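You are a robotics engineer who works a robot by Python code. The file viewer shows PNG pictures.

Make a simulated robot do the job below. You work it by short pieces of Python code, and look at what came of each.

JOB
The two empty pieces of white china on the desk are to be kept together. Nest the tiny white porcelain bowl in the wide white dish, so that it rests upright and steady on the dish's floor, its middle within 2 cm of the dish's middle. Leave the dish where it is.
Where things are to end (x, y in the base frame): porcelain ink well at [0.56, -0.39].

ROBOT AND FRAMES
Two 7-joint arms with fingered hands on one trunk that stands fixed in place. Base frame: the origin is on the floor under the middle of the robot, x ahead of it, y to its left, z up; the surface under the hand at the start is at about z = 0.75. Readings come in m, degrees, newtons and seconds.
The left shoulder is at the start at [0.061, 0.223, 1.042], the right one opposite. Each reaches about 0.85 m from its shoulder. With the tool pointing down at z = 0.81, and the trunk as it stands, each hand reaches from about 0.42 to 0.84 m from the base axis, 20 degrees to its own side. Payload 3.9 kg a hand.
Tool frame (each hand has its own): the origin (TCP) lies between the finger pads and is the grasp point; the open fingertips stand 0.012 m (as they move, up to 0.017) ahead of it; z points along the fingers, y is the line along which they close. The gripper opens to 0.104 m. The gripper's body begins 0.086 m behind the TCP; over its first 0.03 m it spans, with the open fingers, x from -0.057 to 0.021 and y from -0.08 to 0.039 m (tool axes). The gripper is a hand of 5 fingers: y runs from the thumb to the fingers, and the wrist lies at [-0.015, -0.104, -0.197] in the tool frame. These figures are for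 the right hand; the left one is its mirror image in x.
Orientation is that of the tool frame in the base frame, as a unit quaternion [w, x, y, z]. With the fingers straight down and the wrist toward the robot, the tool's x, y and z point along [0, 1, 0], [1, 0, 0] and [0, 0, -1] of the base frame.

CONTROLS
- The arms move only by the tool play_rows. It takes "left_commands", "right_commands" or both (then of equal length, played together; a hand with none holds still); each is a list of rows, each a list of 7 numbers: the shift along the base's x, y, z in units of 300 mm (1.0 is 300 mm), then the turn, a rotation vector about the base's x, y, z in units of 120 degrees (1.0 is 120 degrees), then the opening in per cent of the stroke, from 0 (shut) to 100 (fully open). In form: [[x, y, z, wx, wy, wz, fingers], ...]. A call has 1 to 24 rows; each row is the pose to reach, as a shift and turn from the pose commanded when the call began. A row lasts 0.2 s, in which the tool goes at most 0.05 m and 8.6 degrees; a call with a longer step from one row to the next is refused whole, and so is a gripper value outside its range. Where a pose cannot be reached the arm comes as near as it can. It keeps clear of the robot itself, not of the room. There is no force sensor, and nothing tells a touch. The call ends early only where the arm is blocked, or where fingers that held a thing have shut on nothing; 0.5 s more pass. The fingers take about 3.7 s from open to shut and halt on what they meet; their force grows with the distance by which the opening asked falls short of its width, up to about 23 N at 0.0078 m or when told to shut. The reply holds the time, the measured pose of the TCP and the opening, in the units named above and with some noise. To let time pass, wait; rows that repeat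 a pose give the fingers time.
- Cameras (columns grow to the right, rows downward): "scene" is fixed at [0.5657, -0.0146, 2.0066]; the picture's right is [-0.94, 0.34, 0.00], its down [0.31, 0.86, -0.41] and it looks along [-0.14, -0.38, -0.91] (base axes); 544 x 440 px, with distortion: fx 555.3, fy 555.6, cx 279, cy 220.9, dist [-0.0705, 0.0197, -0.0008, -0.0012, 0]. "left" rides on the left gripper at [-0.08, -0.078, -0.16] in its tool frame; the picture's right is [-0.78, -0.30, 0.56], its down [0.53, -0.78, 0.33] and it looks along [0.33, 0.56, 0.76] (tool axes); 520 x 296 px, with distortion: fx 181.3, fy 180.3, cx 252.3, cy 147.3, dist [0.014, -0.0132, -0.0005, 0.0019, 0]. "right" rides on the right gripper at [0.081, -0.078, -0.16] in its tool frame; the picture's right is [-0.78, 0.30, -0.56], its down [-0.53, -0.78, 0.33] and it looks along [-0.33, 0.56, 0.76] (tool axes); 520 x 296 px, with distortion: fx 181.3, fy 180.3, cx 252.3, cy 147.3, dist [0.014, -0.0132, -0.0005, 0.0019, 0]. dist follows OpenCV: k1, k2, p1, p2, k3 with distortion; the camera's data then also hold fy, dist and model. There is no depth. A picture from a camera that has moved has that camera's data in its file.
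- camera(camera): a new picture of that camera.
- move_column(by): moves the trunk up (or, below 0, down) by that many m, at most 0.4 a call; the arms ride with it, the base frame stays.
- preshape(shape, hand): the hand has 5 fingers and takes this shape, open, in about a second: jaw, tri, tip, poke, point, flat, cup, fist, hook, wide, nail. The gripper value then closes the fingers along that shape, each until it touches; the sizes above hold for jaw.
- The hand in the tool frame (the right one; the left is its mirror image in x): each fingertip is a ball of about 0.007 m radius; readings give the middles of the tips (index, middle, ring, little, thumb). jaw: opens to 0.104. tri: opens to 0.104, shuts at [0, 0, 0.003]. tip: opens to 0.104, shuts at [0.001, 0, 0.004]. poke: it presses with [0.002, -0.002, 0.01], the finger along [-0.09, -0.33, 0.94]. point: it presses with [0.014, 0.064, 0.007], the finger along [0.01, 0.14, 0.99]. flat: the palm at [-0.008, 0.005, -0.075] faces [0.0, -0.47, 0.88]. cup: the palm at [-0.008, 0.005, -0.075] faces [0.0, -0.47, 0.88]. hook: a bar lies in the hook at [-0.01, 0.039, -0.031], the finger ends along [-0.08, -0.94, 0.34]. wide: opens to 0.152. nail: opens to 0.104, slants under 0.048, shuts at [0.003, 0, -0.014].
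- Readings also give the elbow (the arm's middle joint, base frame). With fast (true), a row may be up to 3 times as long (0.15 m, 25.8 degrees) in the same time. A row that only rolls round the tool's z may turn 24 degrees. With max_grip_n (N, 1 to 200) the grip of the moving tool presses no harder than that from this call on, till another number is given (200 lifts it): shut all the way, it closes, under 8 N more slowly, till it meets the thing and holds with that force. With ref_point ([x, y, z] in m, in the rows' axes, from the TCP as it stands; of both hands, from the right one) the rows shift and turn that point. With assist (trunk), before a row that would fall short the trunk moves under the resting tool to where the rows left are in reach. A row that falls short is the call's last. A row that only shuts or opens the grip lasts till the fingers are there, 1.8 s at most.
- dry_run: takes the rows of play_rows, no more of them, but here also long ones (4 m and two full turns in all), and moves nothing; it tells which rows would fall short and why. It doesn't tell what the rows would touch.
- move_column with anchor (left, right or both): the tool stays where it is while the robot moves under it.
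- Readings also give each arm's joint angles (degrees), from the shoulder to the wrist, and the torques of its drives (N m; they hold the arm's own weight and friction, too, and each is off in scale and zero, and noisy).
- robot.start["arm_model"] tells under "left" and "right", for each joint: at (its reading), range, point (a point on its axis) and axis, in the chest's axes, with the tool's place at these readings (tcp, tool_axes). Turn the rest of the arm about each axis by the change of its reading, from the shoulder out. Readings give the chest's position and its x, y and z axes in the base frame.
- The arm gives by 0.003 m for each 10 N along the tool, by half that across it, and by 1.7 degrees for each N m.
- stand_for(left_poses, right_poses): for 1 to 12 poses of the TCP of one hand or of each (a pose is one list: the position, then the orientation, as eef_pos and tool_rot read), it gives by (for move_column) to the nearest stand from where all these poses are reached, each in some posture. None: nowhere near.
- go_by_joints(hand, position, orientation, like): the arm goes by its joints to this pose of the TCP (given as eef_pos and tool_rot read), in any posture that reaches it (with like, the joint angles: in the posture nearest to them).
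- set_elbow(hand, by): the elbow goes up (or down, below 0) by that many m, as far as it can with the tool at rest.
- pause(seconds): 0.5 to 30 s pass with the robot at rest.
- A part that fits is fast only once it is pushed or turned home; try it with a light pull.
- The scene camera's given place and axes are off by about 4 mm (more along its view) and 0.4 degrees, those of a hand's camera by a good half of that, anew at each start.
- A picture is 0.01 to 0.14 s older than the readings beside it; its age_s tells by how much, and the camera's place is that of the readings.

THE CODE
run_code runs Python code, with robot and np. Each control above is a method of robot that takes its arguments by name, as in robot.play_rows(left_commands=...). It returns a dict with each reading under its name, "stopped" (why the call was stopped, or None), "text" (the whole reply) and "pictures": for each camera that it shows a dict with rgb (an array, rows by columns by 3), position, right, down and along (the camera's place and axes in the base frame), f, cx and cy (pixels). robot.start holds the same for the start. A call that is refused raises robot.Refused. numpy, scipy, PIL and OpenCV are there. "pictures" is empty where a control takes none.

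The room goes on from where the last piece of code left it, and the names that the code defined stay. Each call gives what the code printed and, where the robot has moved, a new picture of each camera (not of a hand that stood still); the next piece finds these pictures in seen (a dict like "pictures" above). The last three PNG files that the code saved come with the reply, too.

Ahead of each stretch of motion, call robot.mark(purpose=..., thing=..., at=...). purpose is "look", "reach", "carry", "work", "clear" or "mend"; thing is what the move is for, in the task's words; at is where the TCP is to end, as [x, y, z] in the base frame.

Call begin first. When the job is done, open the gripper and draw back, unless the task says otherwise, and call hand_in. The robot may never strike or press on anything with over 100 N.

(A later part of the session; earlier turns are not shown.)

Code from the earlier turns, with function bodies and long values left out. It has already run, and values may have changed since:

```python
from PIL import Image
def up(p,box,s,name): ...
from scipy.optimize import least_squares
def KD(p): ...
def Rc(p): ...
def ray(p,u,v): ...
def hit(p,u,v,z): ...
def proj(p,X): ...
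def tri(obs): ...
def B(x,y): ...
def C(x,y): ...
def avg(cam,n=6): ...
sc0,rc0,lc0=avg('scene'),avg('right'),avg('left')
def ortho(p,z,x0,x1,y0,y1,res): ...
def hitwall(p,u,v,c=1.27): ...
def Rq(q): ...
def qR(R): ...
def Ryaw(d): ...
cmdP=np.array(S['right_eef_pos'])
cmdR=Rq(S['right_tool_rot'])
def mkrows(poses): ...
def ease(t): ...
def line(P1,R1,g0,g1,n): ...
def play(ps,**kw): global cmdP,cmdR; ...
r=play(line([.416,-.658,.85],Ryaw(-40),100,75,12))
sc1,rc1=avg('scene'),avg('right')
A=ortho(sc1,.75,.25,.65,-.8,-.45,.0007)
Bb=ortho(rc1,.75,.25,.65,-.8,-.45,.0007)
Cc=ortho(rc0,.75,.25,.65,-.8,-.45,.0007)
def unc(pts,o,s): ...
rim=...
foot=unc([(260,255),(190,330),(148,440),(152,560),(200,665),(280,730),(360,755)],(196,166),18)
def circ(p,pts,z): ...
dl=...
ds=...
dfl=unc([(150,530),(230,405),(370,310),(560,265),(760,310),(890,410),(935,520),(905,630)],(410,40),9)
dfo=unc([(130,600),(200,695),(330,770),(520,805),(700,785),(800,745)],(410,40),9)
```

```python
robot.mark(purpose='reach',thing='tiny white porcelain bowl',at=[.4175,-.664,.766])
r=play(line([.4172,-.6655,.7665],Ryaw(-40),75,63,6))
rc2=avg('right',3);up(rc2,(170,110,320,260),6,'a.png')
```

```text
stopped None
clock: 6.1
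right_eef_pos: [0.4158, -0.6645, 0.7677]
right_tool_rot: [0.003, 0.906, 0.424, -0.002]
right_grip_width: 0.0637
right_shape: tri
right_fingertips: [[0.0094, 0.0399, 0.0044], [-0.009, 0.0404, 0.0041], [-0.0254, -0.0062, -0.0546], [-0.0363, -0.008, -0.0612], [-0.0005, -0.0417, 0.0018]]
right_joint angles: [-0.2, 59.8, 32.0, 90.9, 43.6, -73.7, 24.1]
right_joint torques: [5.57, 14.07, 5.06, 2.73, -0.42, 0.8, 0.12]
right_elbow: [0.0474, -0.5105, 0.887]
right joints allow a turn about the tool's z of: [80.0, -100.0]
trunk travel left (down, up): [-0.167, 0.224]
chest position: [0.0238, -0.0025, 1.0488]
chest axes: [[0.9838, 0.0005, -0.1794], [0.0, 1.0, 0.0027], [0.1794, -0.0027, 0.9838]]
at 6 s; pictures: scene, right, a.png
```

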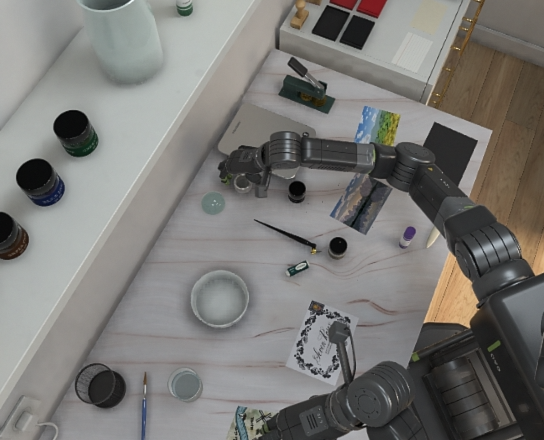

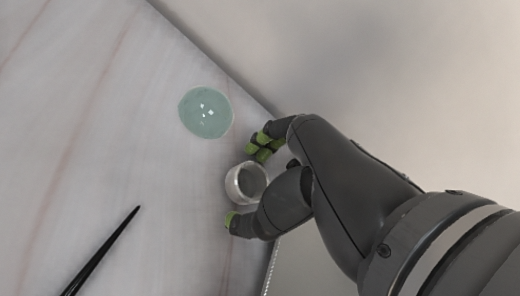

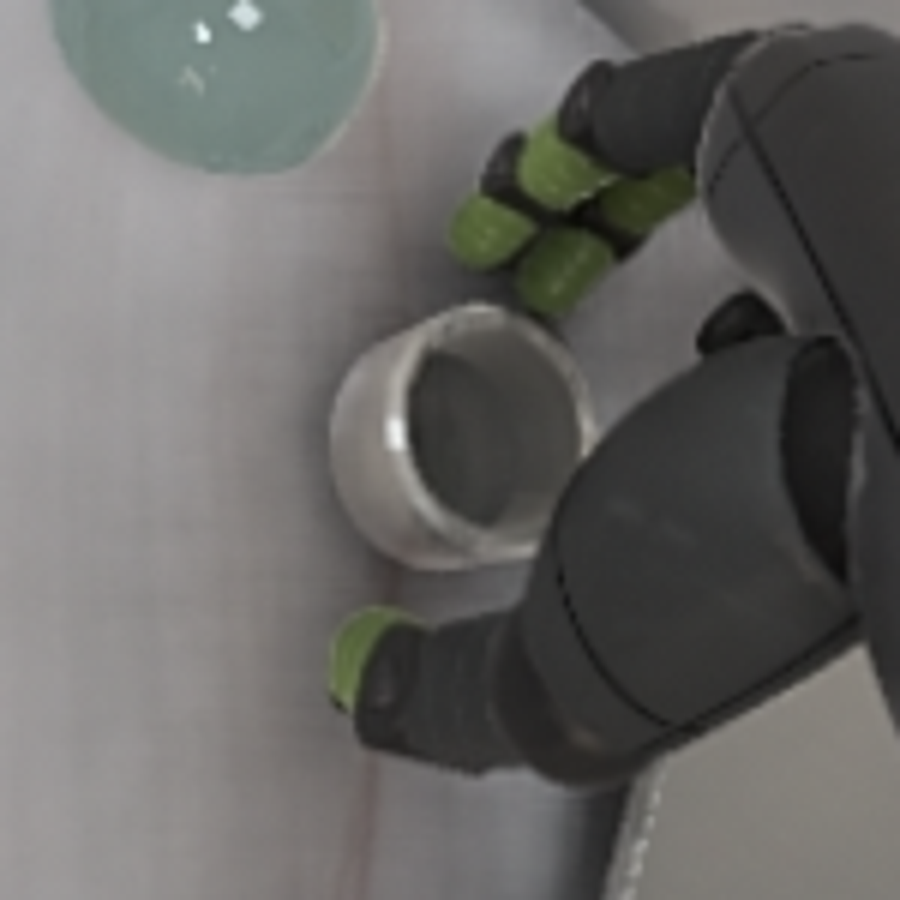

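```python
rim2=unc([(475,302),(530,322),(575,370),(597,425),(520,556),(470,545),(415,500),(386,435),(392,370),(425,320)],(170,110),6)
foot2=unc([(370,348),(338,390),(330,445),(345,500),(385,550),(435,570)],(170,110),6)
for z in(.768,.77,.772,.775,.78):print(z,'rim',circ(rc2,rim2,z),circ(rc1,rim,z)[0])
for z in(.747,.75,.753,.756):print(z,'foot',circ(rc2,foot2,z),circ(rc1,foot,z)[0])
print(tri([(rc1,140.5,209),(rc2,139.5,205.5),(rc0,233.3,215.2)]))
T=np.array(r['right_eef_pos'])+Rq(r['right_tool_rot']).apply(r['right_fingertips']);print(T)
print((proj(rc2,T)-[170,110]+.5)*6)
print(rc2['position'])
```

```text
0.768 rim (array([ 0.4157, -0.669 ,  0.0226]), np.float64(0.0005781725115129865)) [ 0.4177 -0.666   0.0229]
0.77 rim (array([ 0.4156, -0.6675,  0.0223]), np.float64(0.0005709090378240717)) [ 0.4177 -0.665   0.0227]
0.772 rim (array([ 0.4155, -0.6661,  0.022 ]), np.float64(0.0005636455642475044)) [ 0.4176 -0.6639  0.0225]
0.775 rim (array([ 0.4153, -0.6639,  0.0216]), np.float64(0.0005527503537184862)) [ 0.4175 -0.6624  0.0222]
0.78 rim (array([ 0.4151, -0.6602,  0.0209]), np.float64(0.0005345916695882989)) [ 0.4173 -0.6598  0.0217]
0.747 foot (array([ 0.4156, -0.6697,  0.0233]), np.float64(0.00017460241681793373)) [ 0.4173 -0.6659  0.0225]
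0.75 foot (array([ 0.4154, -0.6678,  0.0229]), np.float64(0.00017169560629850394)) [ 0.4173 -0.6644  0.0222]
0.753 foot (array([ 0.4153, -0.6658,  0.0226]), np.float64(0.00016878879579249745)) [ 0.4172 -0.663   0.0219]
0.756 foot (array([ 0.4152, -0.6639,  0.0222]), np.float64(0.00016588198527967696)) [ 0.4171 -0.6616  0.0217]
(array([ 0.4208, -0.5656,  0.7504]), [array([0.9, 0.2]), array([-2.2, -1.7]), array([-0. ,  0.5])])
[[ 0.4525 -0.6829  0.7634]
 [ 0.441  -0.6973  0.7638]
 [ 0.3948 -0.6796  0.8224]
 [ 0.3865 -0.6868  0.8291]
 [ 0.3835 -0.6382  0.7657]]
[[489.364  233.3138]
 [561.7637 278.9909]
 [810.5518 479.908 ]
 [898.7931 519.8869]
 [391.0037 666.9904]]
[ 0.4082 -0.5523  0.9272]
at 6 s; pictures: none, as the robot has not moved
```

```python
r=play([(cmdP,cmdR,0)],max_grip_n=8)
rc3=avg('right',3);up(rc3,(170,110,320,260),6,'a.png')
```

```text
stopped None
clock: 8.1
right_eef_pos: [0.4162, -0.6644, 0.7677]
right_tool_rot: [0.003, 0.906, 0.424, -0.002]
right_grip_width: 0.0366
right_shape: tri
right_fingertips: [[0.0092, 0.0243, 0.0045], [-0.0091, 0.0246, 0.0038], [-0.0247, -0.0077, -0.0594], [-0.036, -0.0065, -0.0658], [0.0003, -0.0277, 0.0031]]
right_joint angles: [-0.1, 59.8, 31.9, 90.9, 43.6, -73.6, 24.2]
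right_joint torques: [4.72, 13.61, 5.99, 3.01, -0.29, 0.74, 0.06]
right_elbow: [0.0516, -0.5134, 0.8885]
right joints allow a turn about the tool's z of: [80.0, -100.0]
trunk travel left (down, up): [-0.167, 0.224]
chest position: [0.0239, -0.0025, 1.0488]
chest axes: [[0.9838, 0.0005, -0.1795], [0.0, 1.0, 0.0027], [0.1795, -0.0027, 0.9838]]
at 8 s; pictures: scene, right, a.png
```

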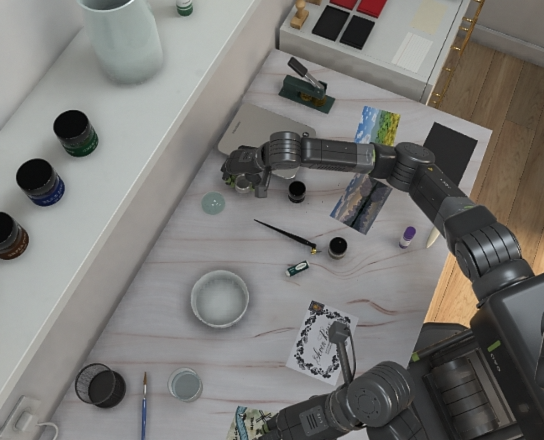

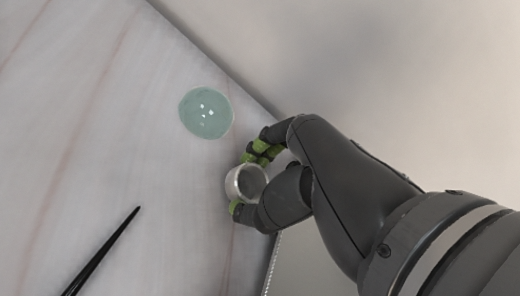

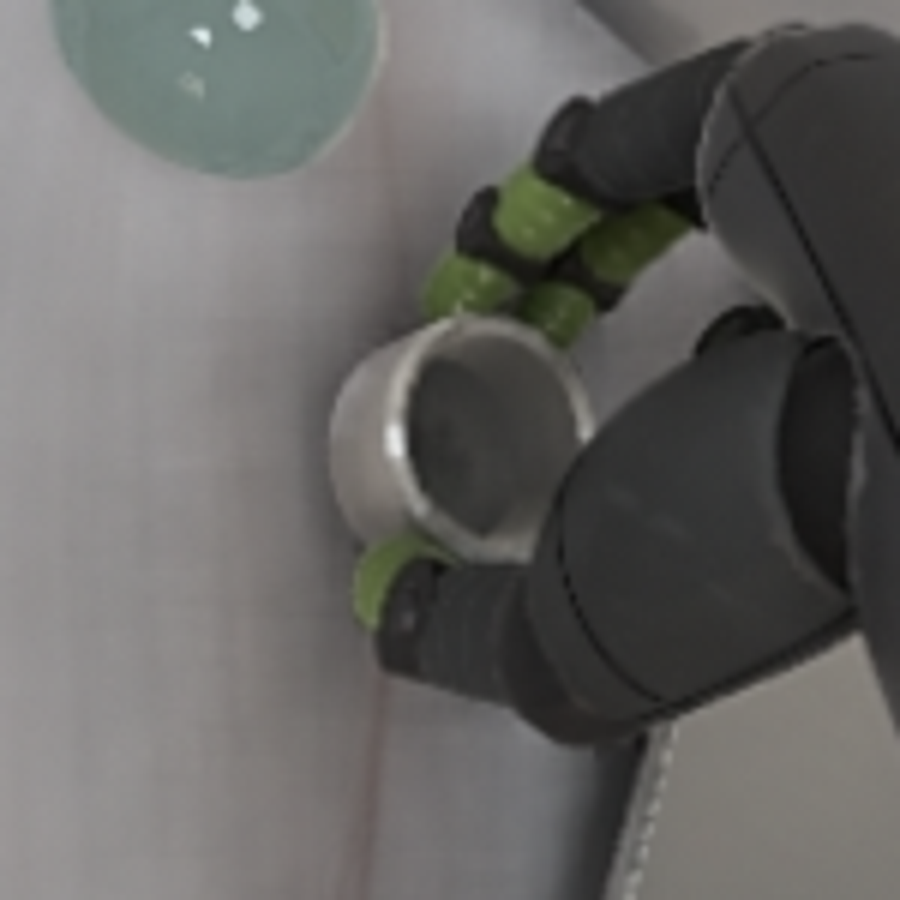

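```python
robot.mark(purpose='carry',thing='tiny white porcelain bowl',at=[.562,-.393,.772])
r=play(line([.4172,-.6605,.825],Ryaw(-40),0,0,5))
rc4=avg('right',3);up(rc4,(170,110,320,260),6,'a.png')
```

```text
stopped None
clock: 9.6
right_eef_pos: [0.4151, -0.6576, 0.8258]
right_tool_rot: [0.003, 0.906, 0.424, -0.002]
right_grip_width: 0.0333
right_shape: tri
right_fingertips: [[0.0087, 0.0212, 0.0035], [-0.0091, 0.0246, 0.0038], [-0.0253, -0.0052, -0.0654], [-0.0365, -0.0066, -0.0701], [0.0003, -0.0277, 0.0031]]
right_joint angles: [0.4, 64.6, 35.6, 93.9, 47.3, -80.6, 25.7]
right_joint torques: [4.84, 13.69, 6.21, 2.68, -0.45, 0.64, 0.11]
right_elbow: [0.0555, -0.5263, 0.9096]
right joints allow a turn about the tool's z of: [70.0, -110.0]
trunk travel left (down, up): [-0.167, 0.224]
chest position: [0.023, -0.0027, 1.0491]
chest axes: [[0.9837, 0.0005, -0.1798], [0.0, 1.0, 0.0028], [0.1798, -0.0027, 0.9837]]
at 10 s; pictures: scene, right, a.png
```

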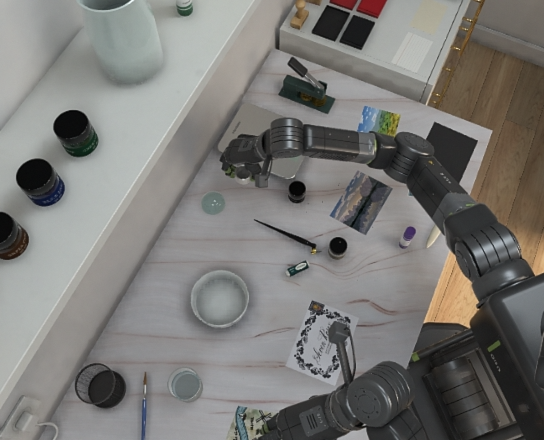

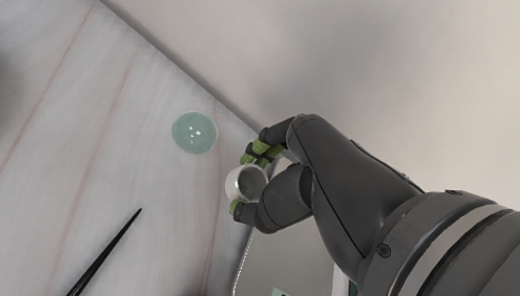

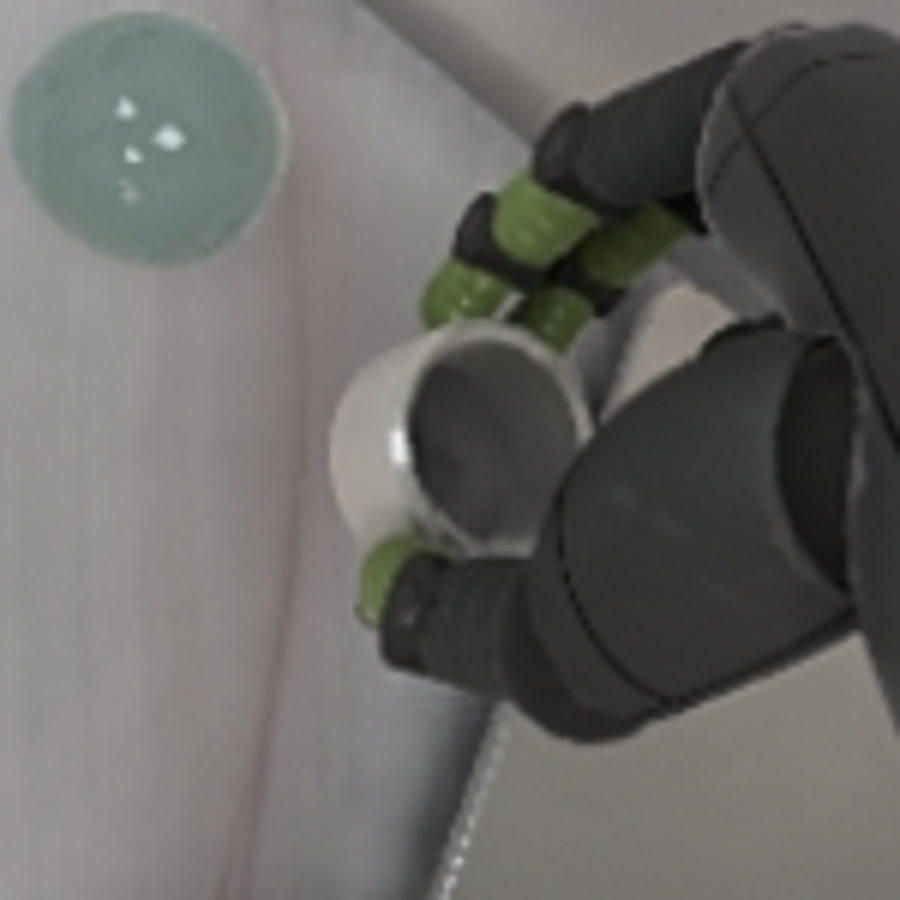

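```python
r=play(line([.563,-.395,.82],Ryaw(-25),0,0,12))
rc5=avg('right');sc5=avg('scene');lc5=avg('left')
up(rc5,(150,110,320,280),6,'a.png');up(lc5,(380,0,520,150),7,'b.png')
```

```text
stopped None
clock: 12.5
right_eef_pos: [0.5618, -0.3923, 0.8212]
right_tool_rot: [0.0, 0.844, 0.537, -0.001]
right_grip_width: 0.0358
right_shape: tri
right_fingertips: [[0.0087, 0.0212, 0.0035], [-0.0095, 0.0238, 0.0038], [-0.0253, -0.0052, -0.0654], [-0.0365, -0.0066, -0.0701], [0.0003, -0.0277, 0.0031]]
right_joint angles: [48.8, 49.9, -20.8, 103.8, 34.0, -93.4, 44.2]
right_joint torques: [11.56, 6.62, 5.51, 2.59, -0.5, 0.69, 0.13]
right_elbow: [0.2125, -0.4691, 0.8844]
right joints allow a turn about the tool's z of: [150.0, -140.0]
trunk travel left (down, up): [-0.167, 0.224]
chest position: [0.0245, -0.0025, 1.0479]
chest axes: [[0.9836, 0.0004, -0.1806], [0.0, 1.0, 0.0019], [0.1806, -0.0019, 0.9836]]
at 13 s; pictures: scene, right, a.png, b.png
```

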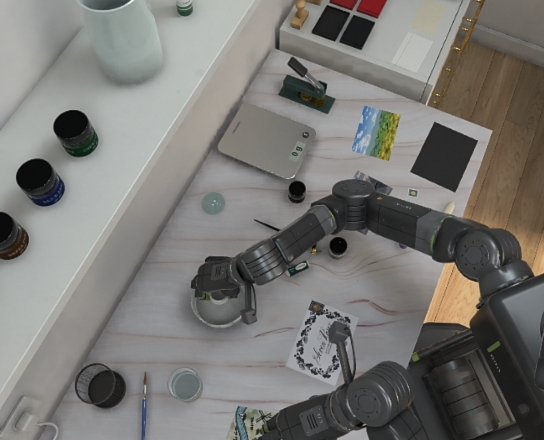

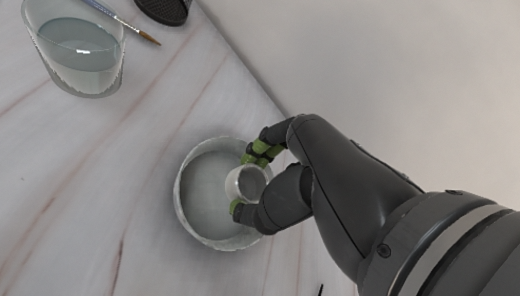

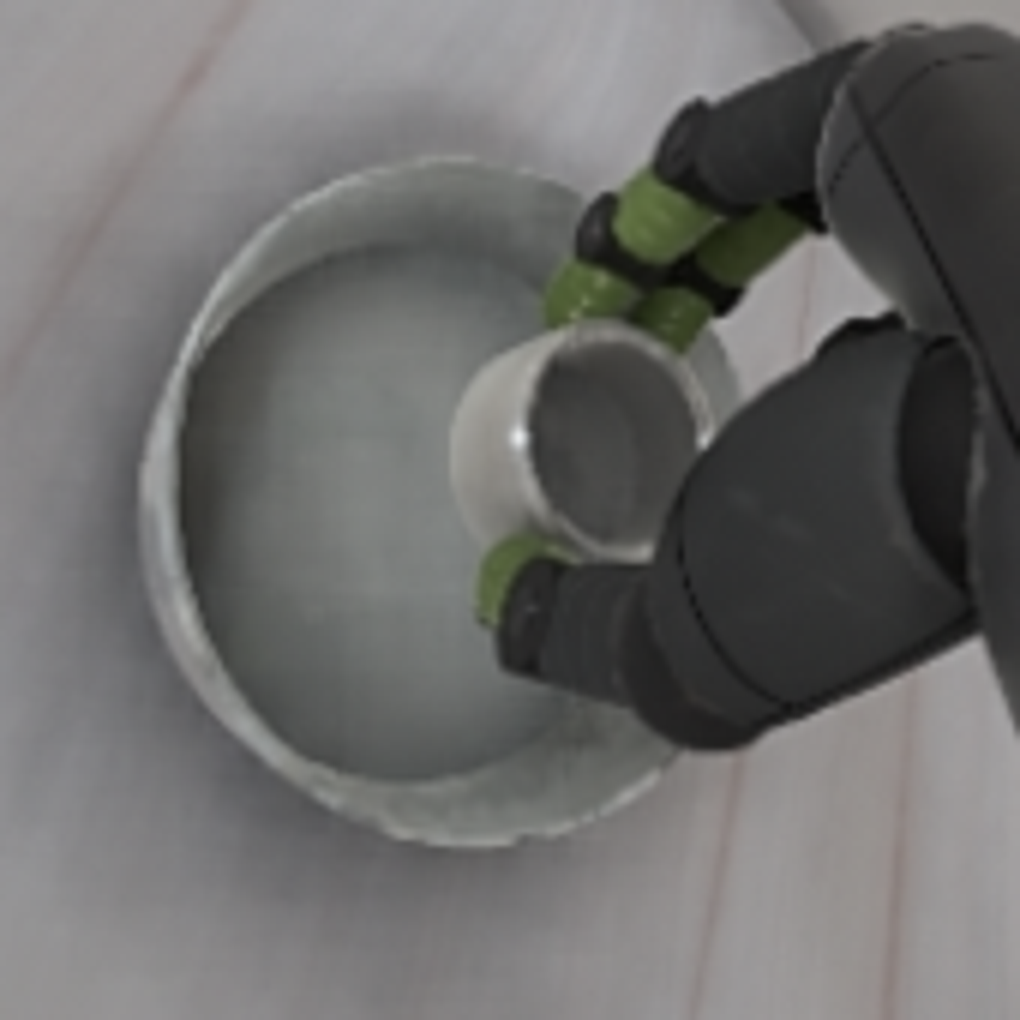

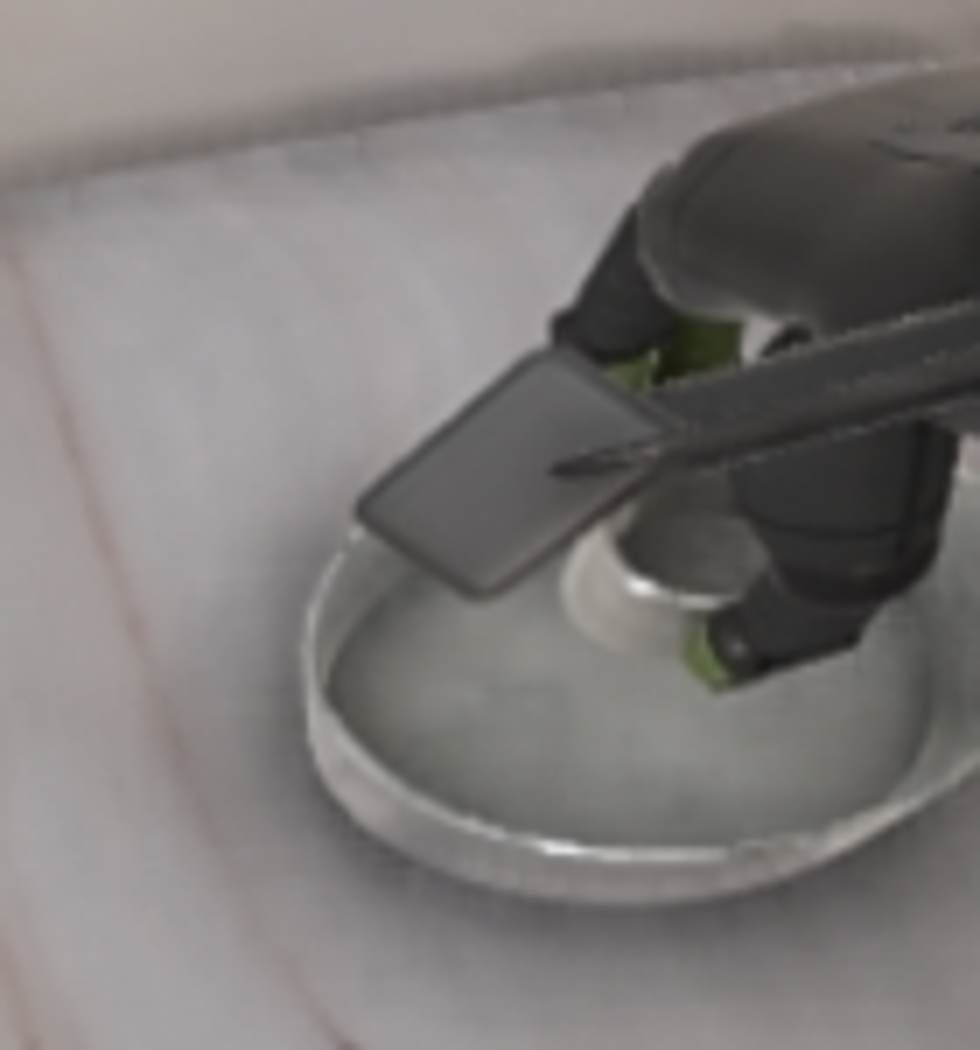

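```python
o=(150,110)
d5=unc([(440,156),(540,176),(730,370),(660,780),(570,830),(480,847),(380,825),(280,760),(205,670),(165,550),(165,420),(200,310),(260,228),(340,177)],o,6)
f5=unc([(200,360),(250,300),(320,258),(400,243),(480,255),(535,285),(560,715),(500,760),(420,782),(350,778)],o,6)
for z in(.78,.785,.79,.795):print(z,'rim',circ(rc5,d5,z))
for z in(.75,.753,.756,.76,.765):print(z,'floor',circ(rc5,f5,z))
d0=unc([(370,140),(250,190),(180,275),(140,400),(170,520),(250,660),(400,765),(540,790),(660,755),(780,660),(817,560),(775,340),(650,210),(520,155)],(170,105),14)
for z in(.78,.785,.79,.795):print(z,'rim0',circ(rc0,d0,z))
b5=unc([(590,318),(650,335),(700,390),(714,430),(620,560),(560,535),(520,480),(512,420),(530,360)],o,6)
print('bowl',circ(rc5,b5,.827))
print(rc5['position'],rc3['position'])
```

```text
0.78 rim (array([ 0.5613, -0.3966,  0.0686]), np.float64(0.0014272779700655186))
0.785 rim (array([ 0.5603, -0.3938,  0.0669]), np.float64(0.0013915424186684705))
0.79 rim (array([ 0.5594, -0.391 ,  0.0652]), np.float64(0.0013558068670709439))
0.795 rim (array([ 0.5585, -0.3883,  0.0635]), np.float64(0.0013200713154978283))
0.75 floor (array([ 0.5607, -0.3939,  0.059 ]), np.float64(0.000967542086844006))
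0.753 floor (array([ 0.5602, -0.3925,  0.0583]), np.float64(0.00095490548998306))
0.756 floor (array([ 0.5598, -0.3911,  0.0575]), np.float64(0.0009422688930817782))
0.76 floor (array([ 0.5591, -0.3892,  0.0565]), np.float64(0.0009254200970910675))
0.765 floor (array([ 0.5584, -0.3869,  0.0552]), np.float64(0.0009043591021973274))
0.78 rim0 (array([ 0.5661, -0.3928,  0.0677]), np.float64(0.00127618499958361))
0.785 rim0 (array([ 0.5631, -0.3922,  0.0669]), np.float64(0.0012615263159858059))
0.79 rim0 (array([ 0.5601, -0.3917,  0.0661]), np.float64(0.0012468676317501232))
0.795 rim0 (array([ 0.5572, -0.3911,  0.0653]), np.float64(0.0012322089480771709))
bowl (array([ 0.5584, -0.392 ,  0.0207]), np.float64(0.00037999893293813244))
[ 0.5249 -0.2864  0.9797] [ 0.4086 -0.5523  0.9271]
at 13 s; pictures: none, as the robot has not moved
```

```python
r=play(line([.564,-.3945,.7695],Ryaw(-25),0,0,7))
rc6=avg('right',4);up(rc6,(150,110,320,280),6,'a.png');print(rc6['position'])
```

```text
stopped None
clock: 14.4
right_eef_pos: [0.562, -0.3926, 0.7727]
right_tool_rot: [0.001, 0.844, 0.537, -0.001]
right_grip_width: 0.0365
right_shape: tri
right_fingertips: [[0.0087, 0.0212, 0.0035], [-0.0095, 0.0238, 0.0038], [-0.0253, -0.0052, -0.0654], [-0.0365, -0.0066, -0.0701], [0.0003, -0.0277, 0.0031]]
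right_joint angles: [42.9, 49.1, -21.4, 102.2, 30.7, -86.8, 45.5]
right_joint torques: [9.65, 5.87, 4.24, 1.95, -0.39, 0.4, 0.06]
right_elbow: [0.1925, -0.468, 0.8667]
right joints allow a turn about the tool's z of: [50.0, -150.0]
trunk travel left (down, up): [-0.167, 0.224]
chest position: [0.0238, -0.0016, 1.0488]
chest axes: [[0.9837, 0.0002, -0.1799], [0.0001, 1.0, 0.0016], [0.1799, -0.0016, 0.9837]]
[ 0.5249 -0.2869  0.9314]
at 14 s; pictures: scene, right, a.png
```

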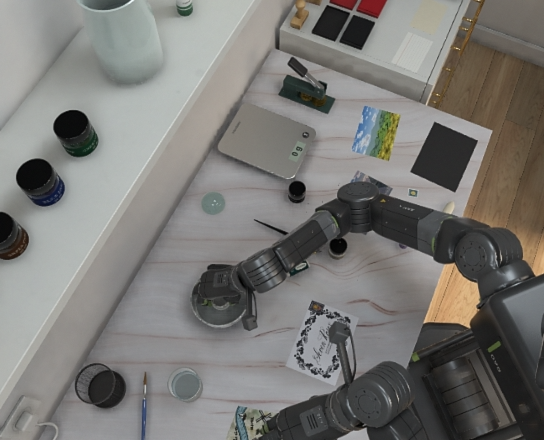

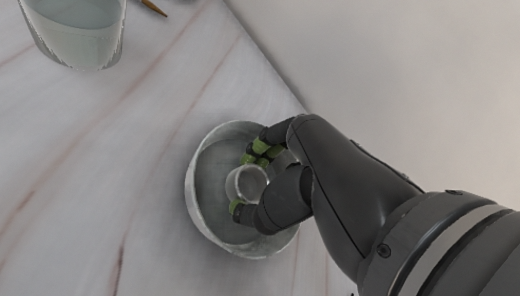

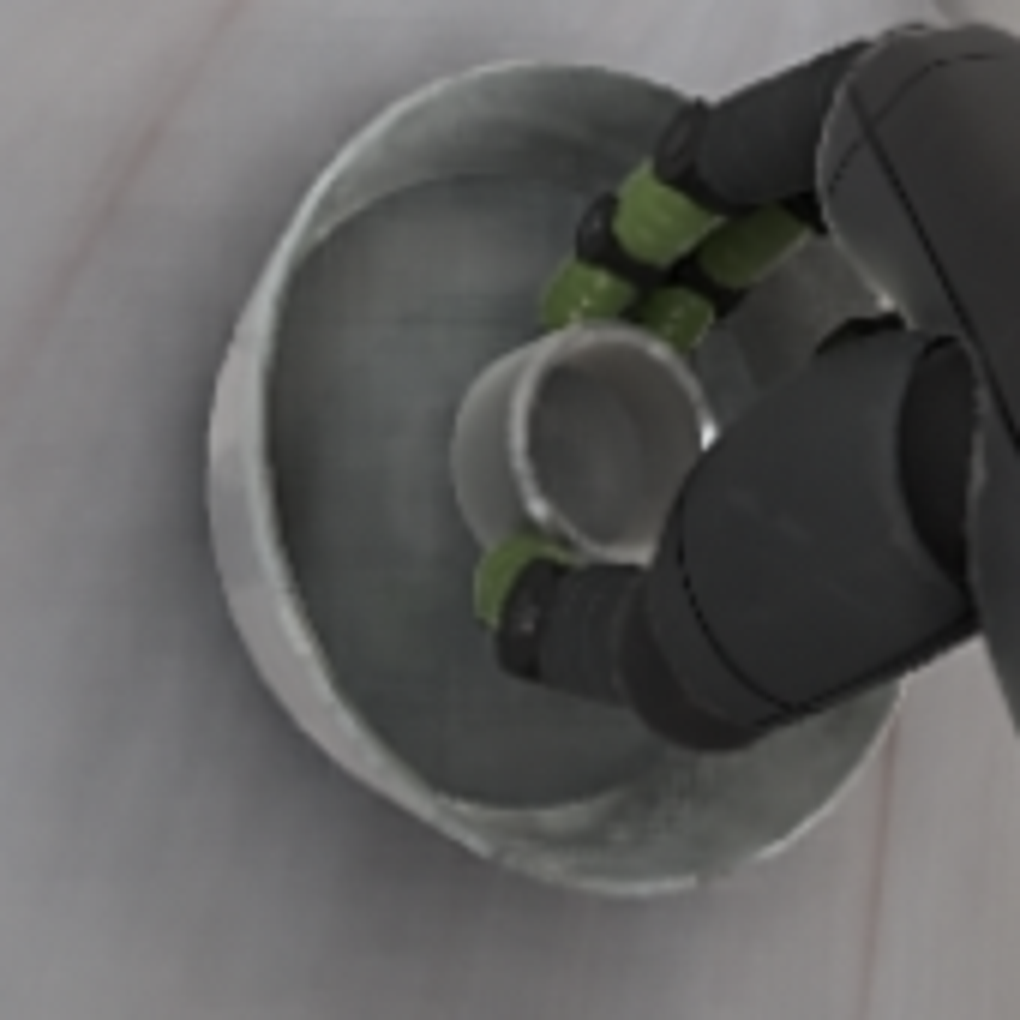

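```python
robot.mark(purpose='clear',thing='tiny white porcelain bowl',at=[.47,-.43,.93])
P0=cmdP.copy()
ps=[(P0,cmdR,56)]
for d in([0,0,.006],[0,0,.022],[0,0,.048],[-.008,-.003,.08],[-.028,-.011,.11],[-.055,-.022,.137],[-.08,-.032,.154],[-.094,-.036,.16]):
    ps.append((P0+d,cmdR,56))
r=play(ps)
rc7,sc7,lc7=avg('right'),avg('scene'),avg('left')
up(sc7,(180,260,260,340),12,'a.png');up(lc7,(410,40,520,150),9,'b.png');up(rc7,(150,90,270,210),8,'c.png')
```

```text
stopped None
clock: 17.9
right_eef_pos: [0.4704, -0.4295, 0.9309]
right_tool_rot: [0.0, 0.844, 0.537, -0.002]
right_grip_width: 0.0574
right_shape: tri
right_fingertips: [[0.009, 0.0361, 0.0042], [-0.0085, 0.0359, 0.0037], [-0.0262, -0.0065, -0.0549], [-0.0358, -0.0077, -0.0615], [-0.0001, -0.0378, 0.0027]]
right_joint angles: [49.9, 70.3, -11.8, 117.3, 56.6, -100.9, 48.4]
right_joint torques: [9.18, 7.64, 5.29, -0.07, -0.57, 0.4, 0.06]
right_elbow: [0.1478, -0.5288, 0.9663]
right joints allow a turn about the tool's z of: [30.0, -200.0]
trunk travel left (down, up): [-0.167, 0.224]
chest position: [0.0224, -0.0025, 1.0482]
chest axes: [[0.9837, 0.0005, -0.1796], [-0.0001, 1.0, 0.0022], [0.1796, -0.0021, 0.9837]]
at 18 s; pictures: scene, right, a.png, b.png, c.png
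```

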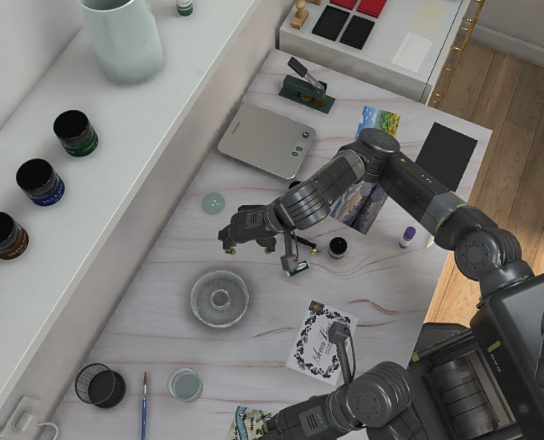

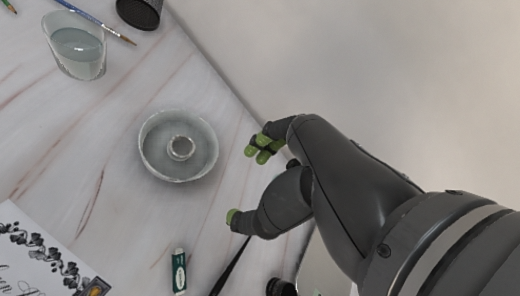

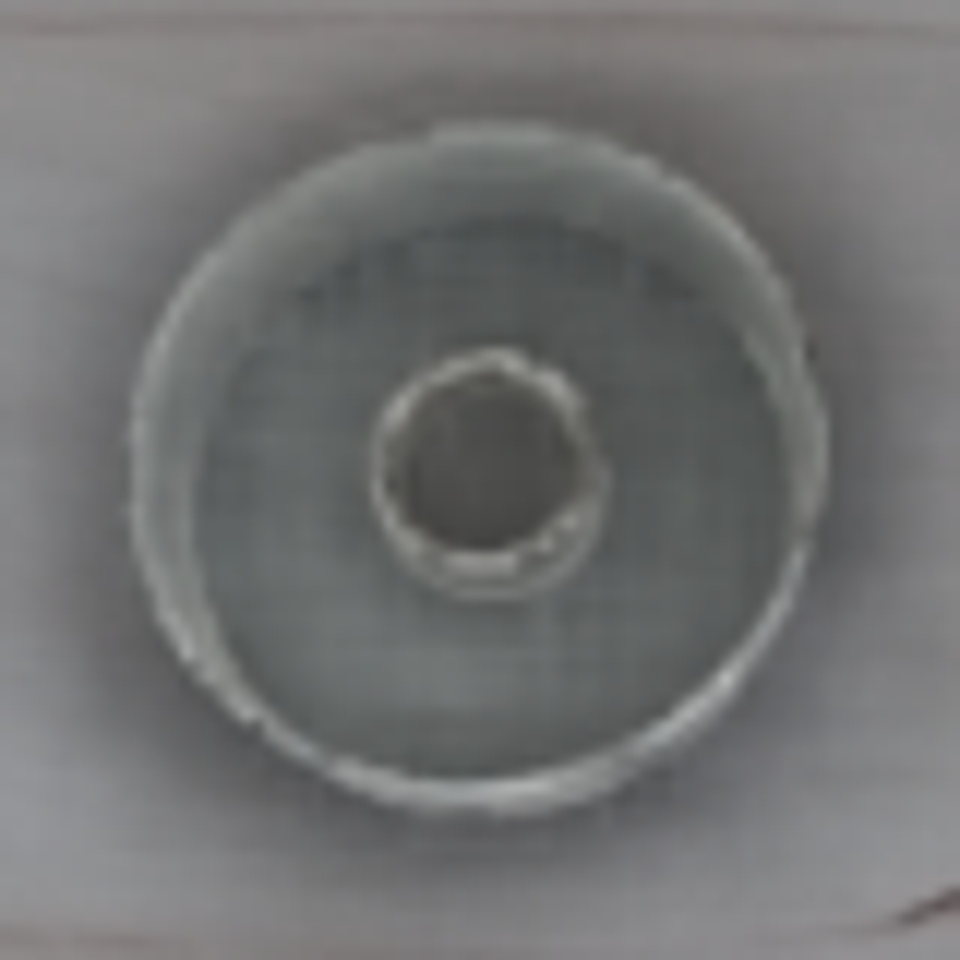

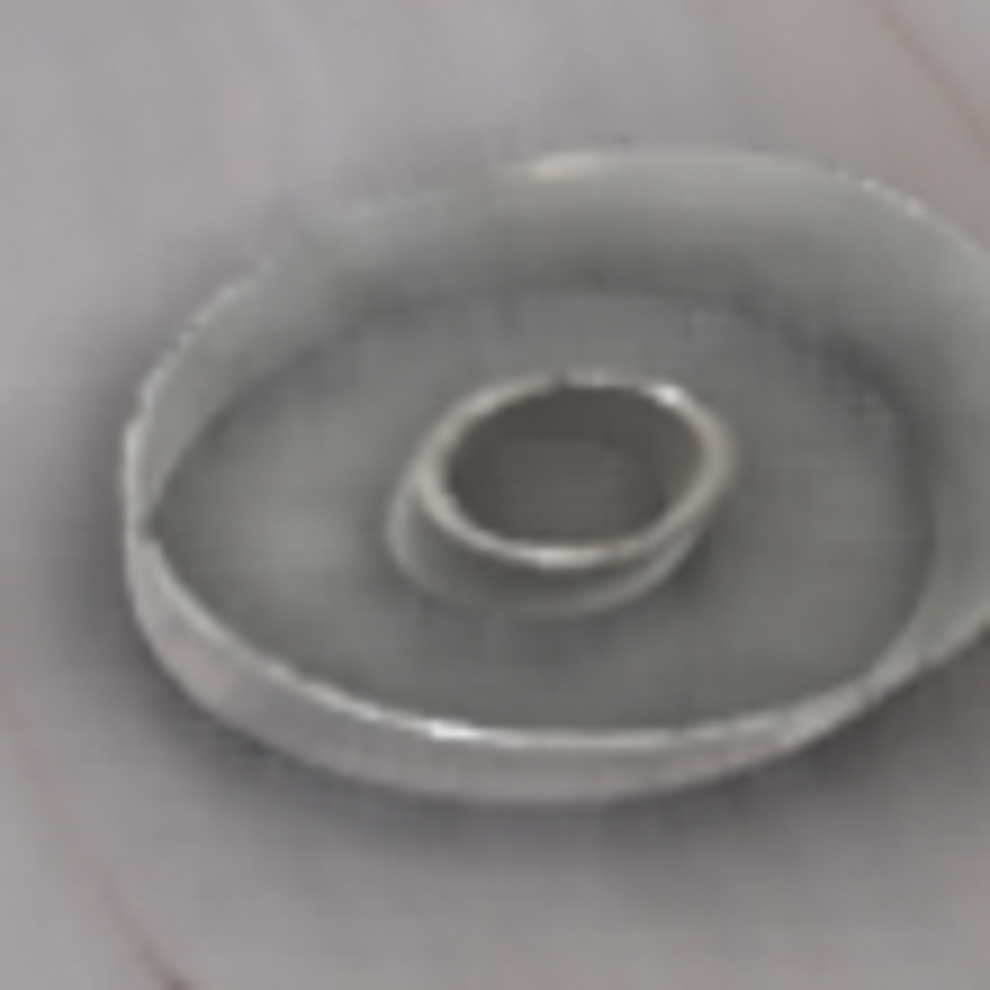

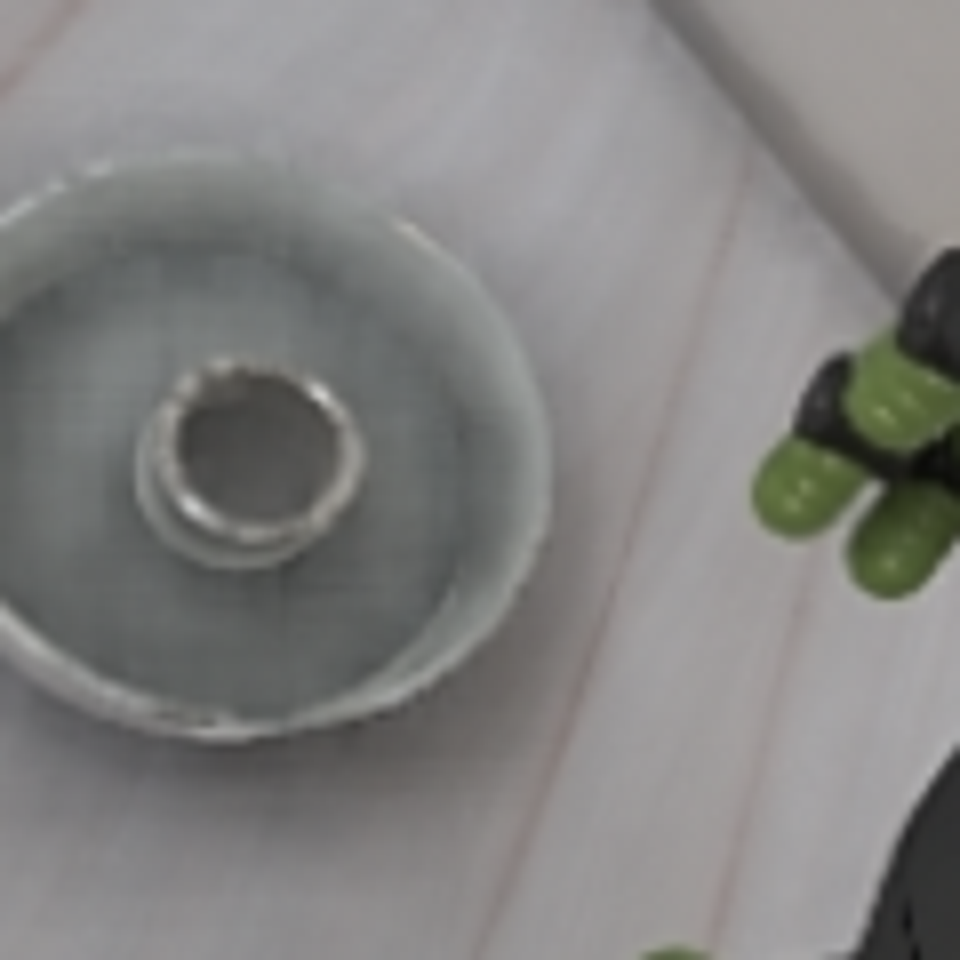

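```python
bs=hit(sc7,*unc([(484,460)],(180,260),12)[0],.778);dc=circ(sc0,ds,.788)[0]
print('offset',bs[:2]-dc[:2],'bowl by hand camera',hit(rc7,*unc([(260,450)],(150,90),8)[0],.778))
Image.fromarray(np.clip(np.abs(sc7['rgb'].astype(int)-sc0['rgb'])*4,0,255).astype(np.uint8)).resize((1088,880)).save('a.png')
```

```text
offset [-0.0005 -0.0029] bowl by hand camera [ 0.5581 -0.3932  0.778 ]
at 18 s; pictures: a.png
```

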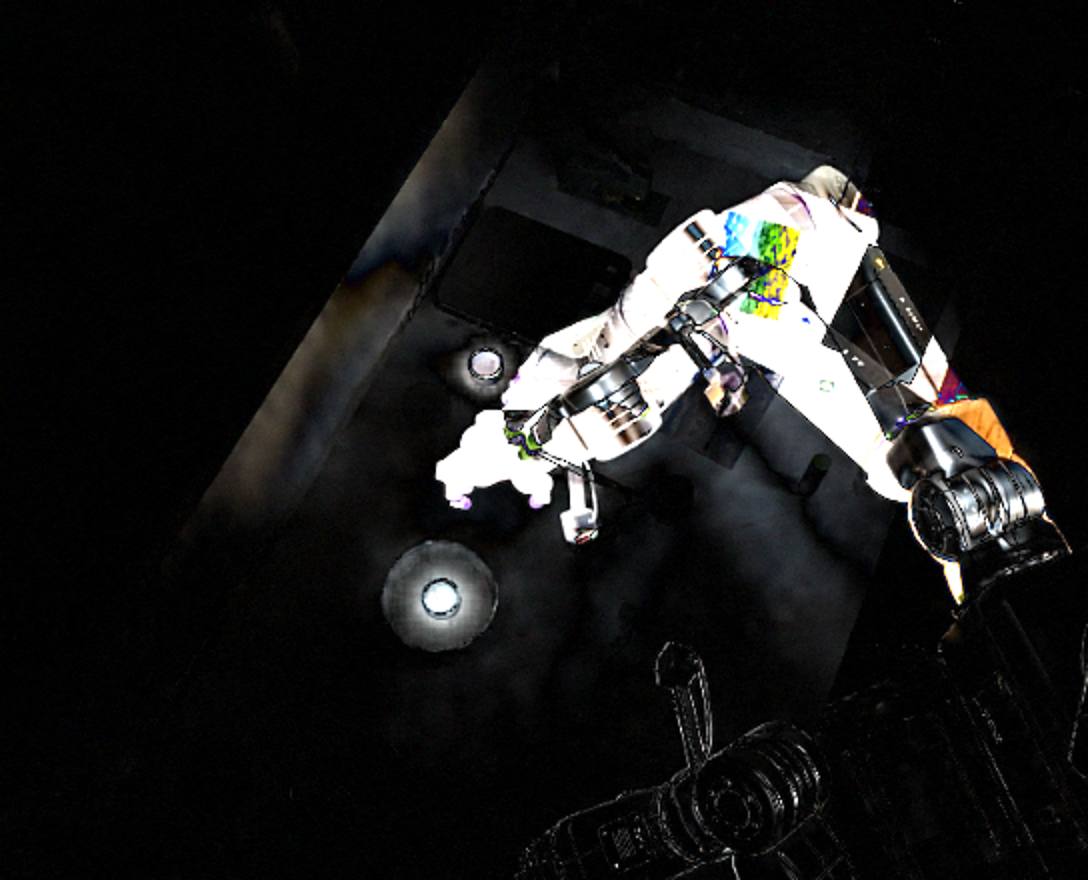

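Request:
hand_in()

```text
Handed in.
```

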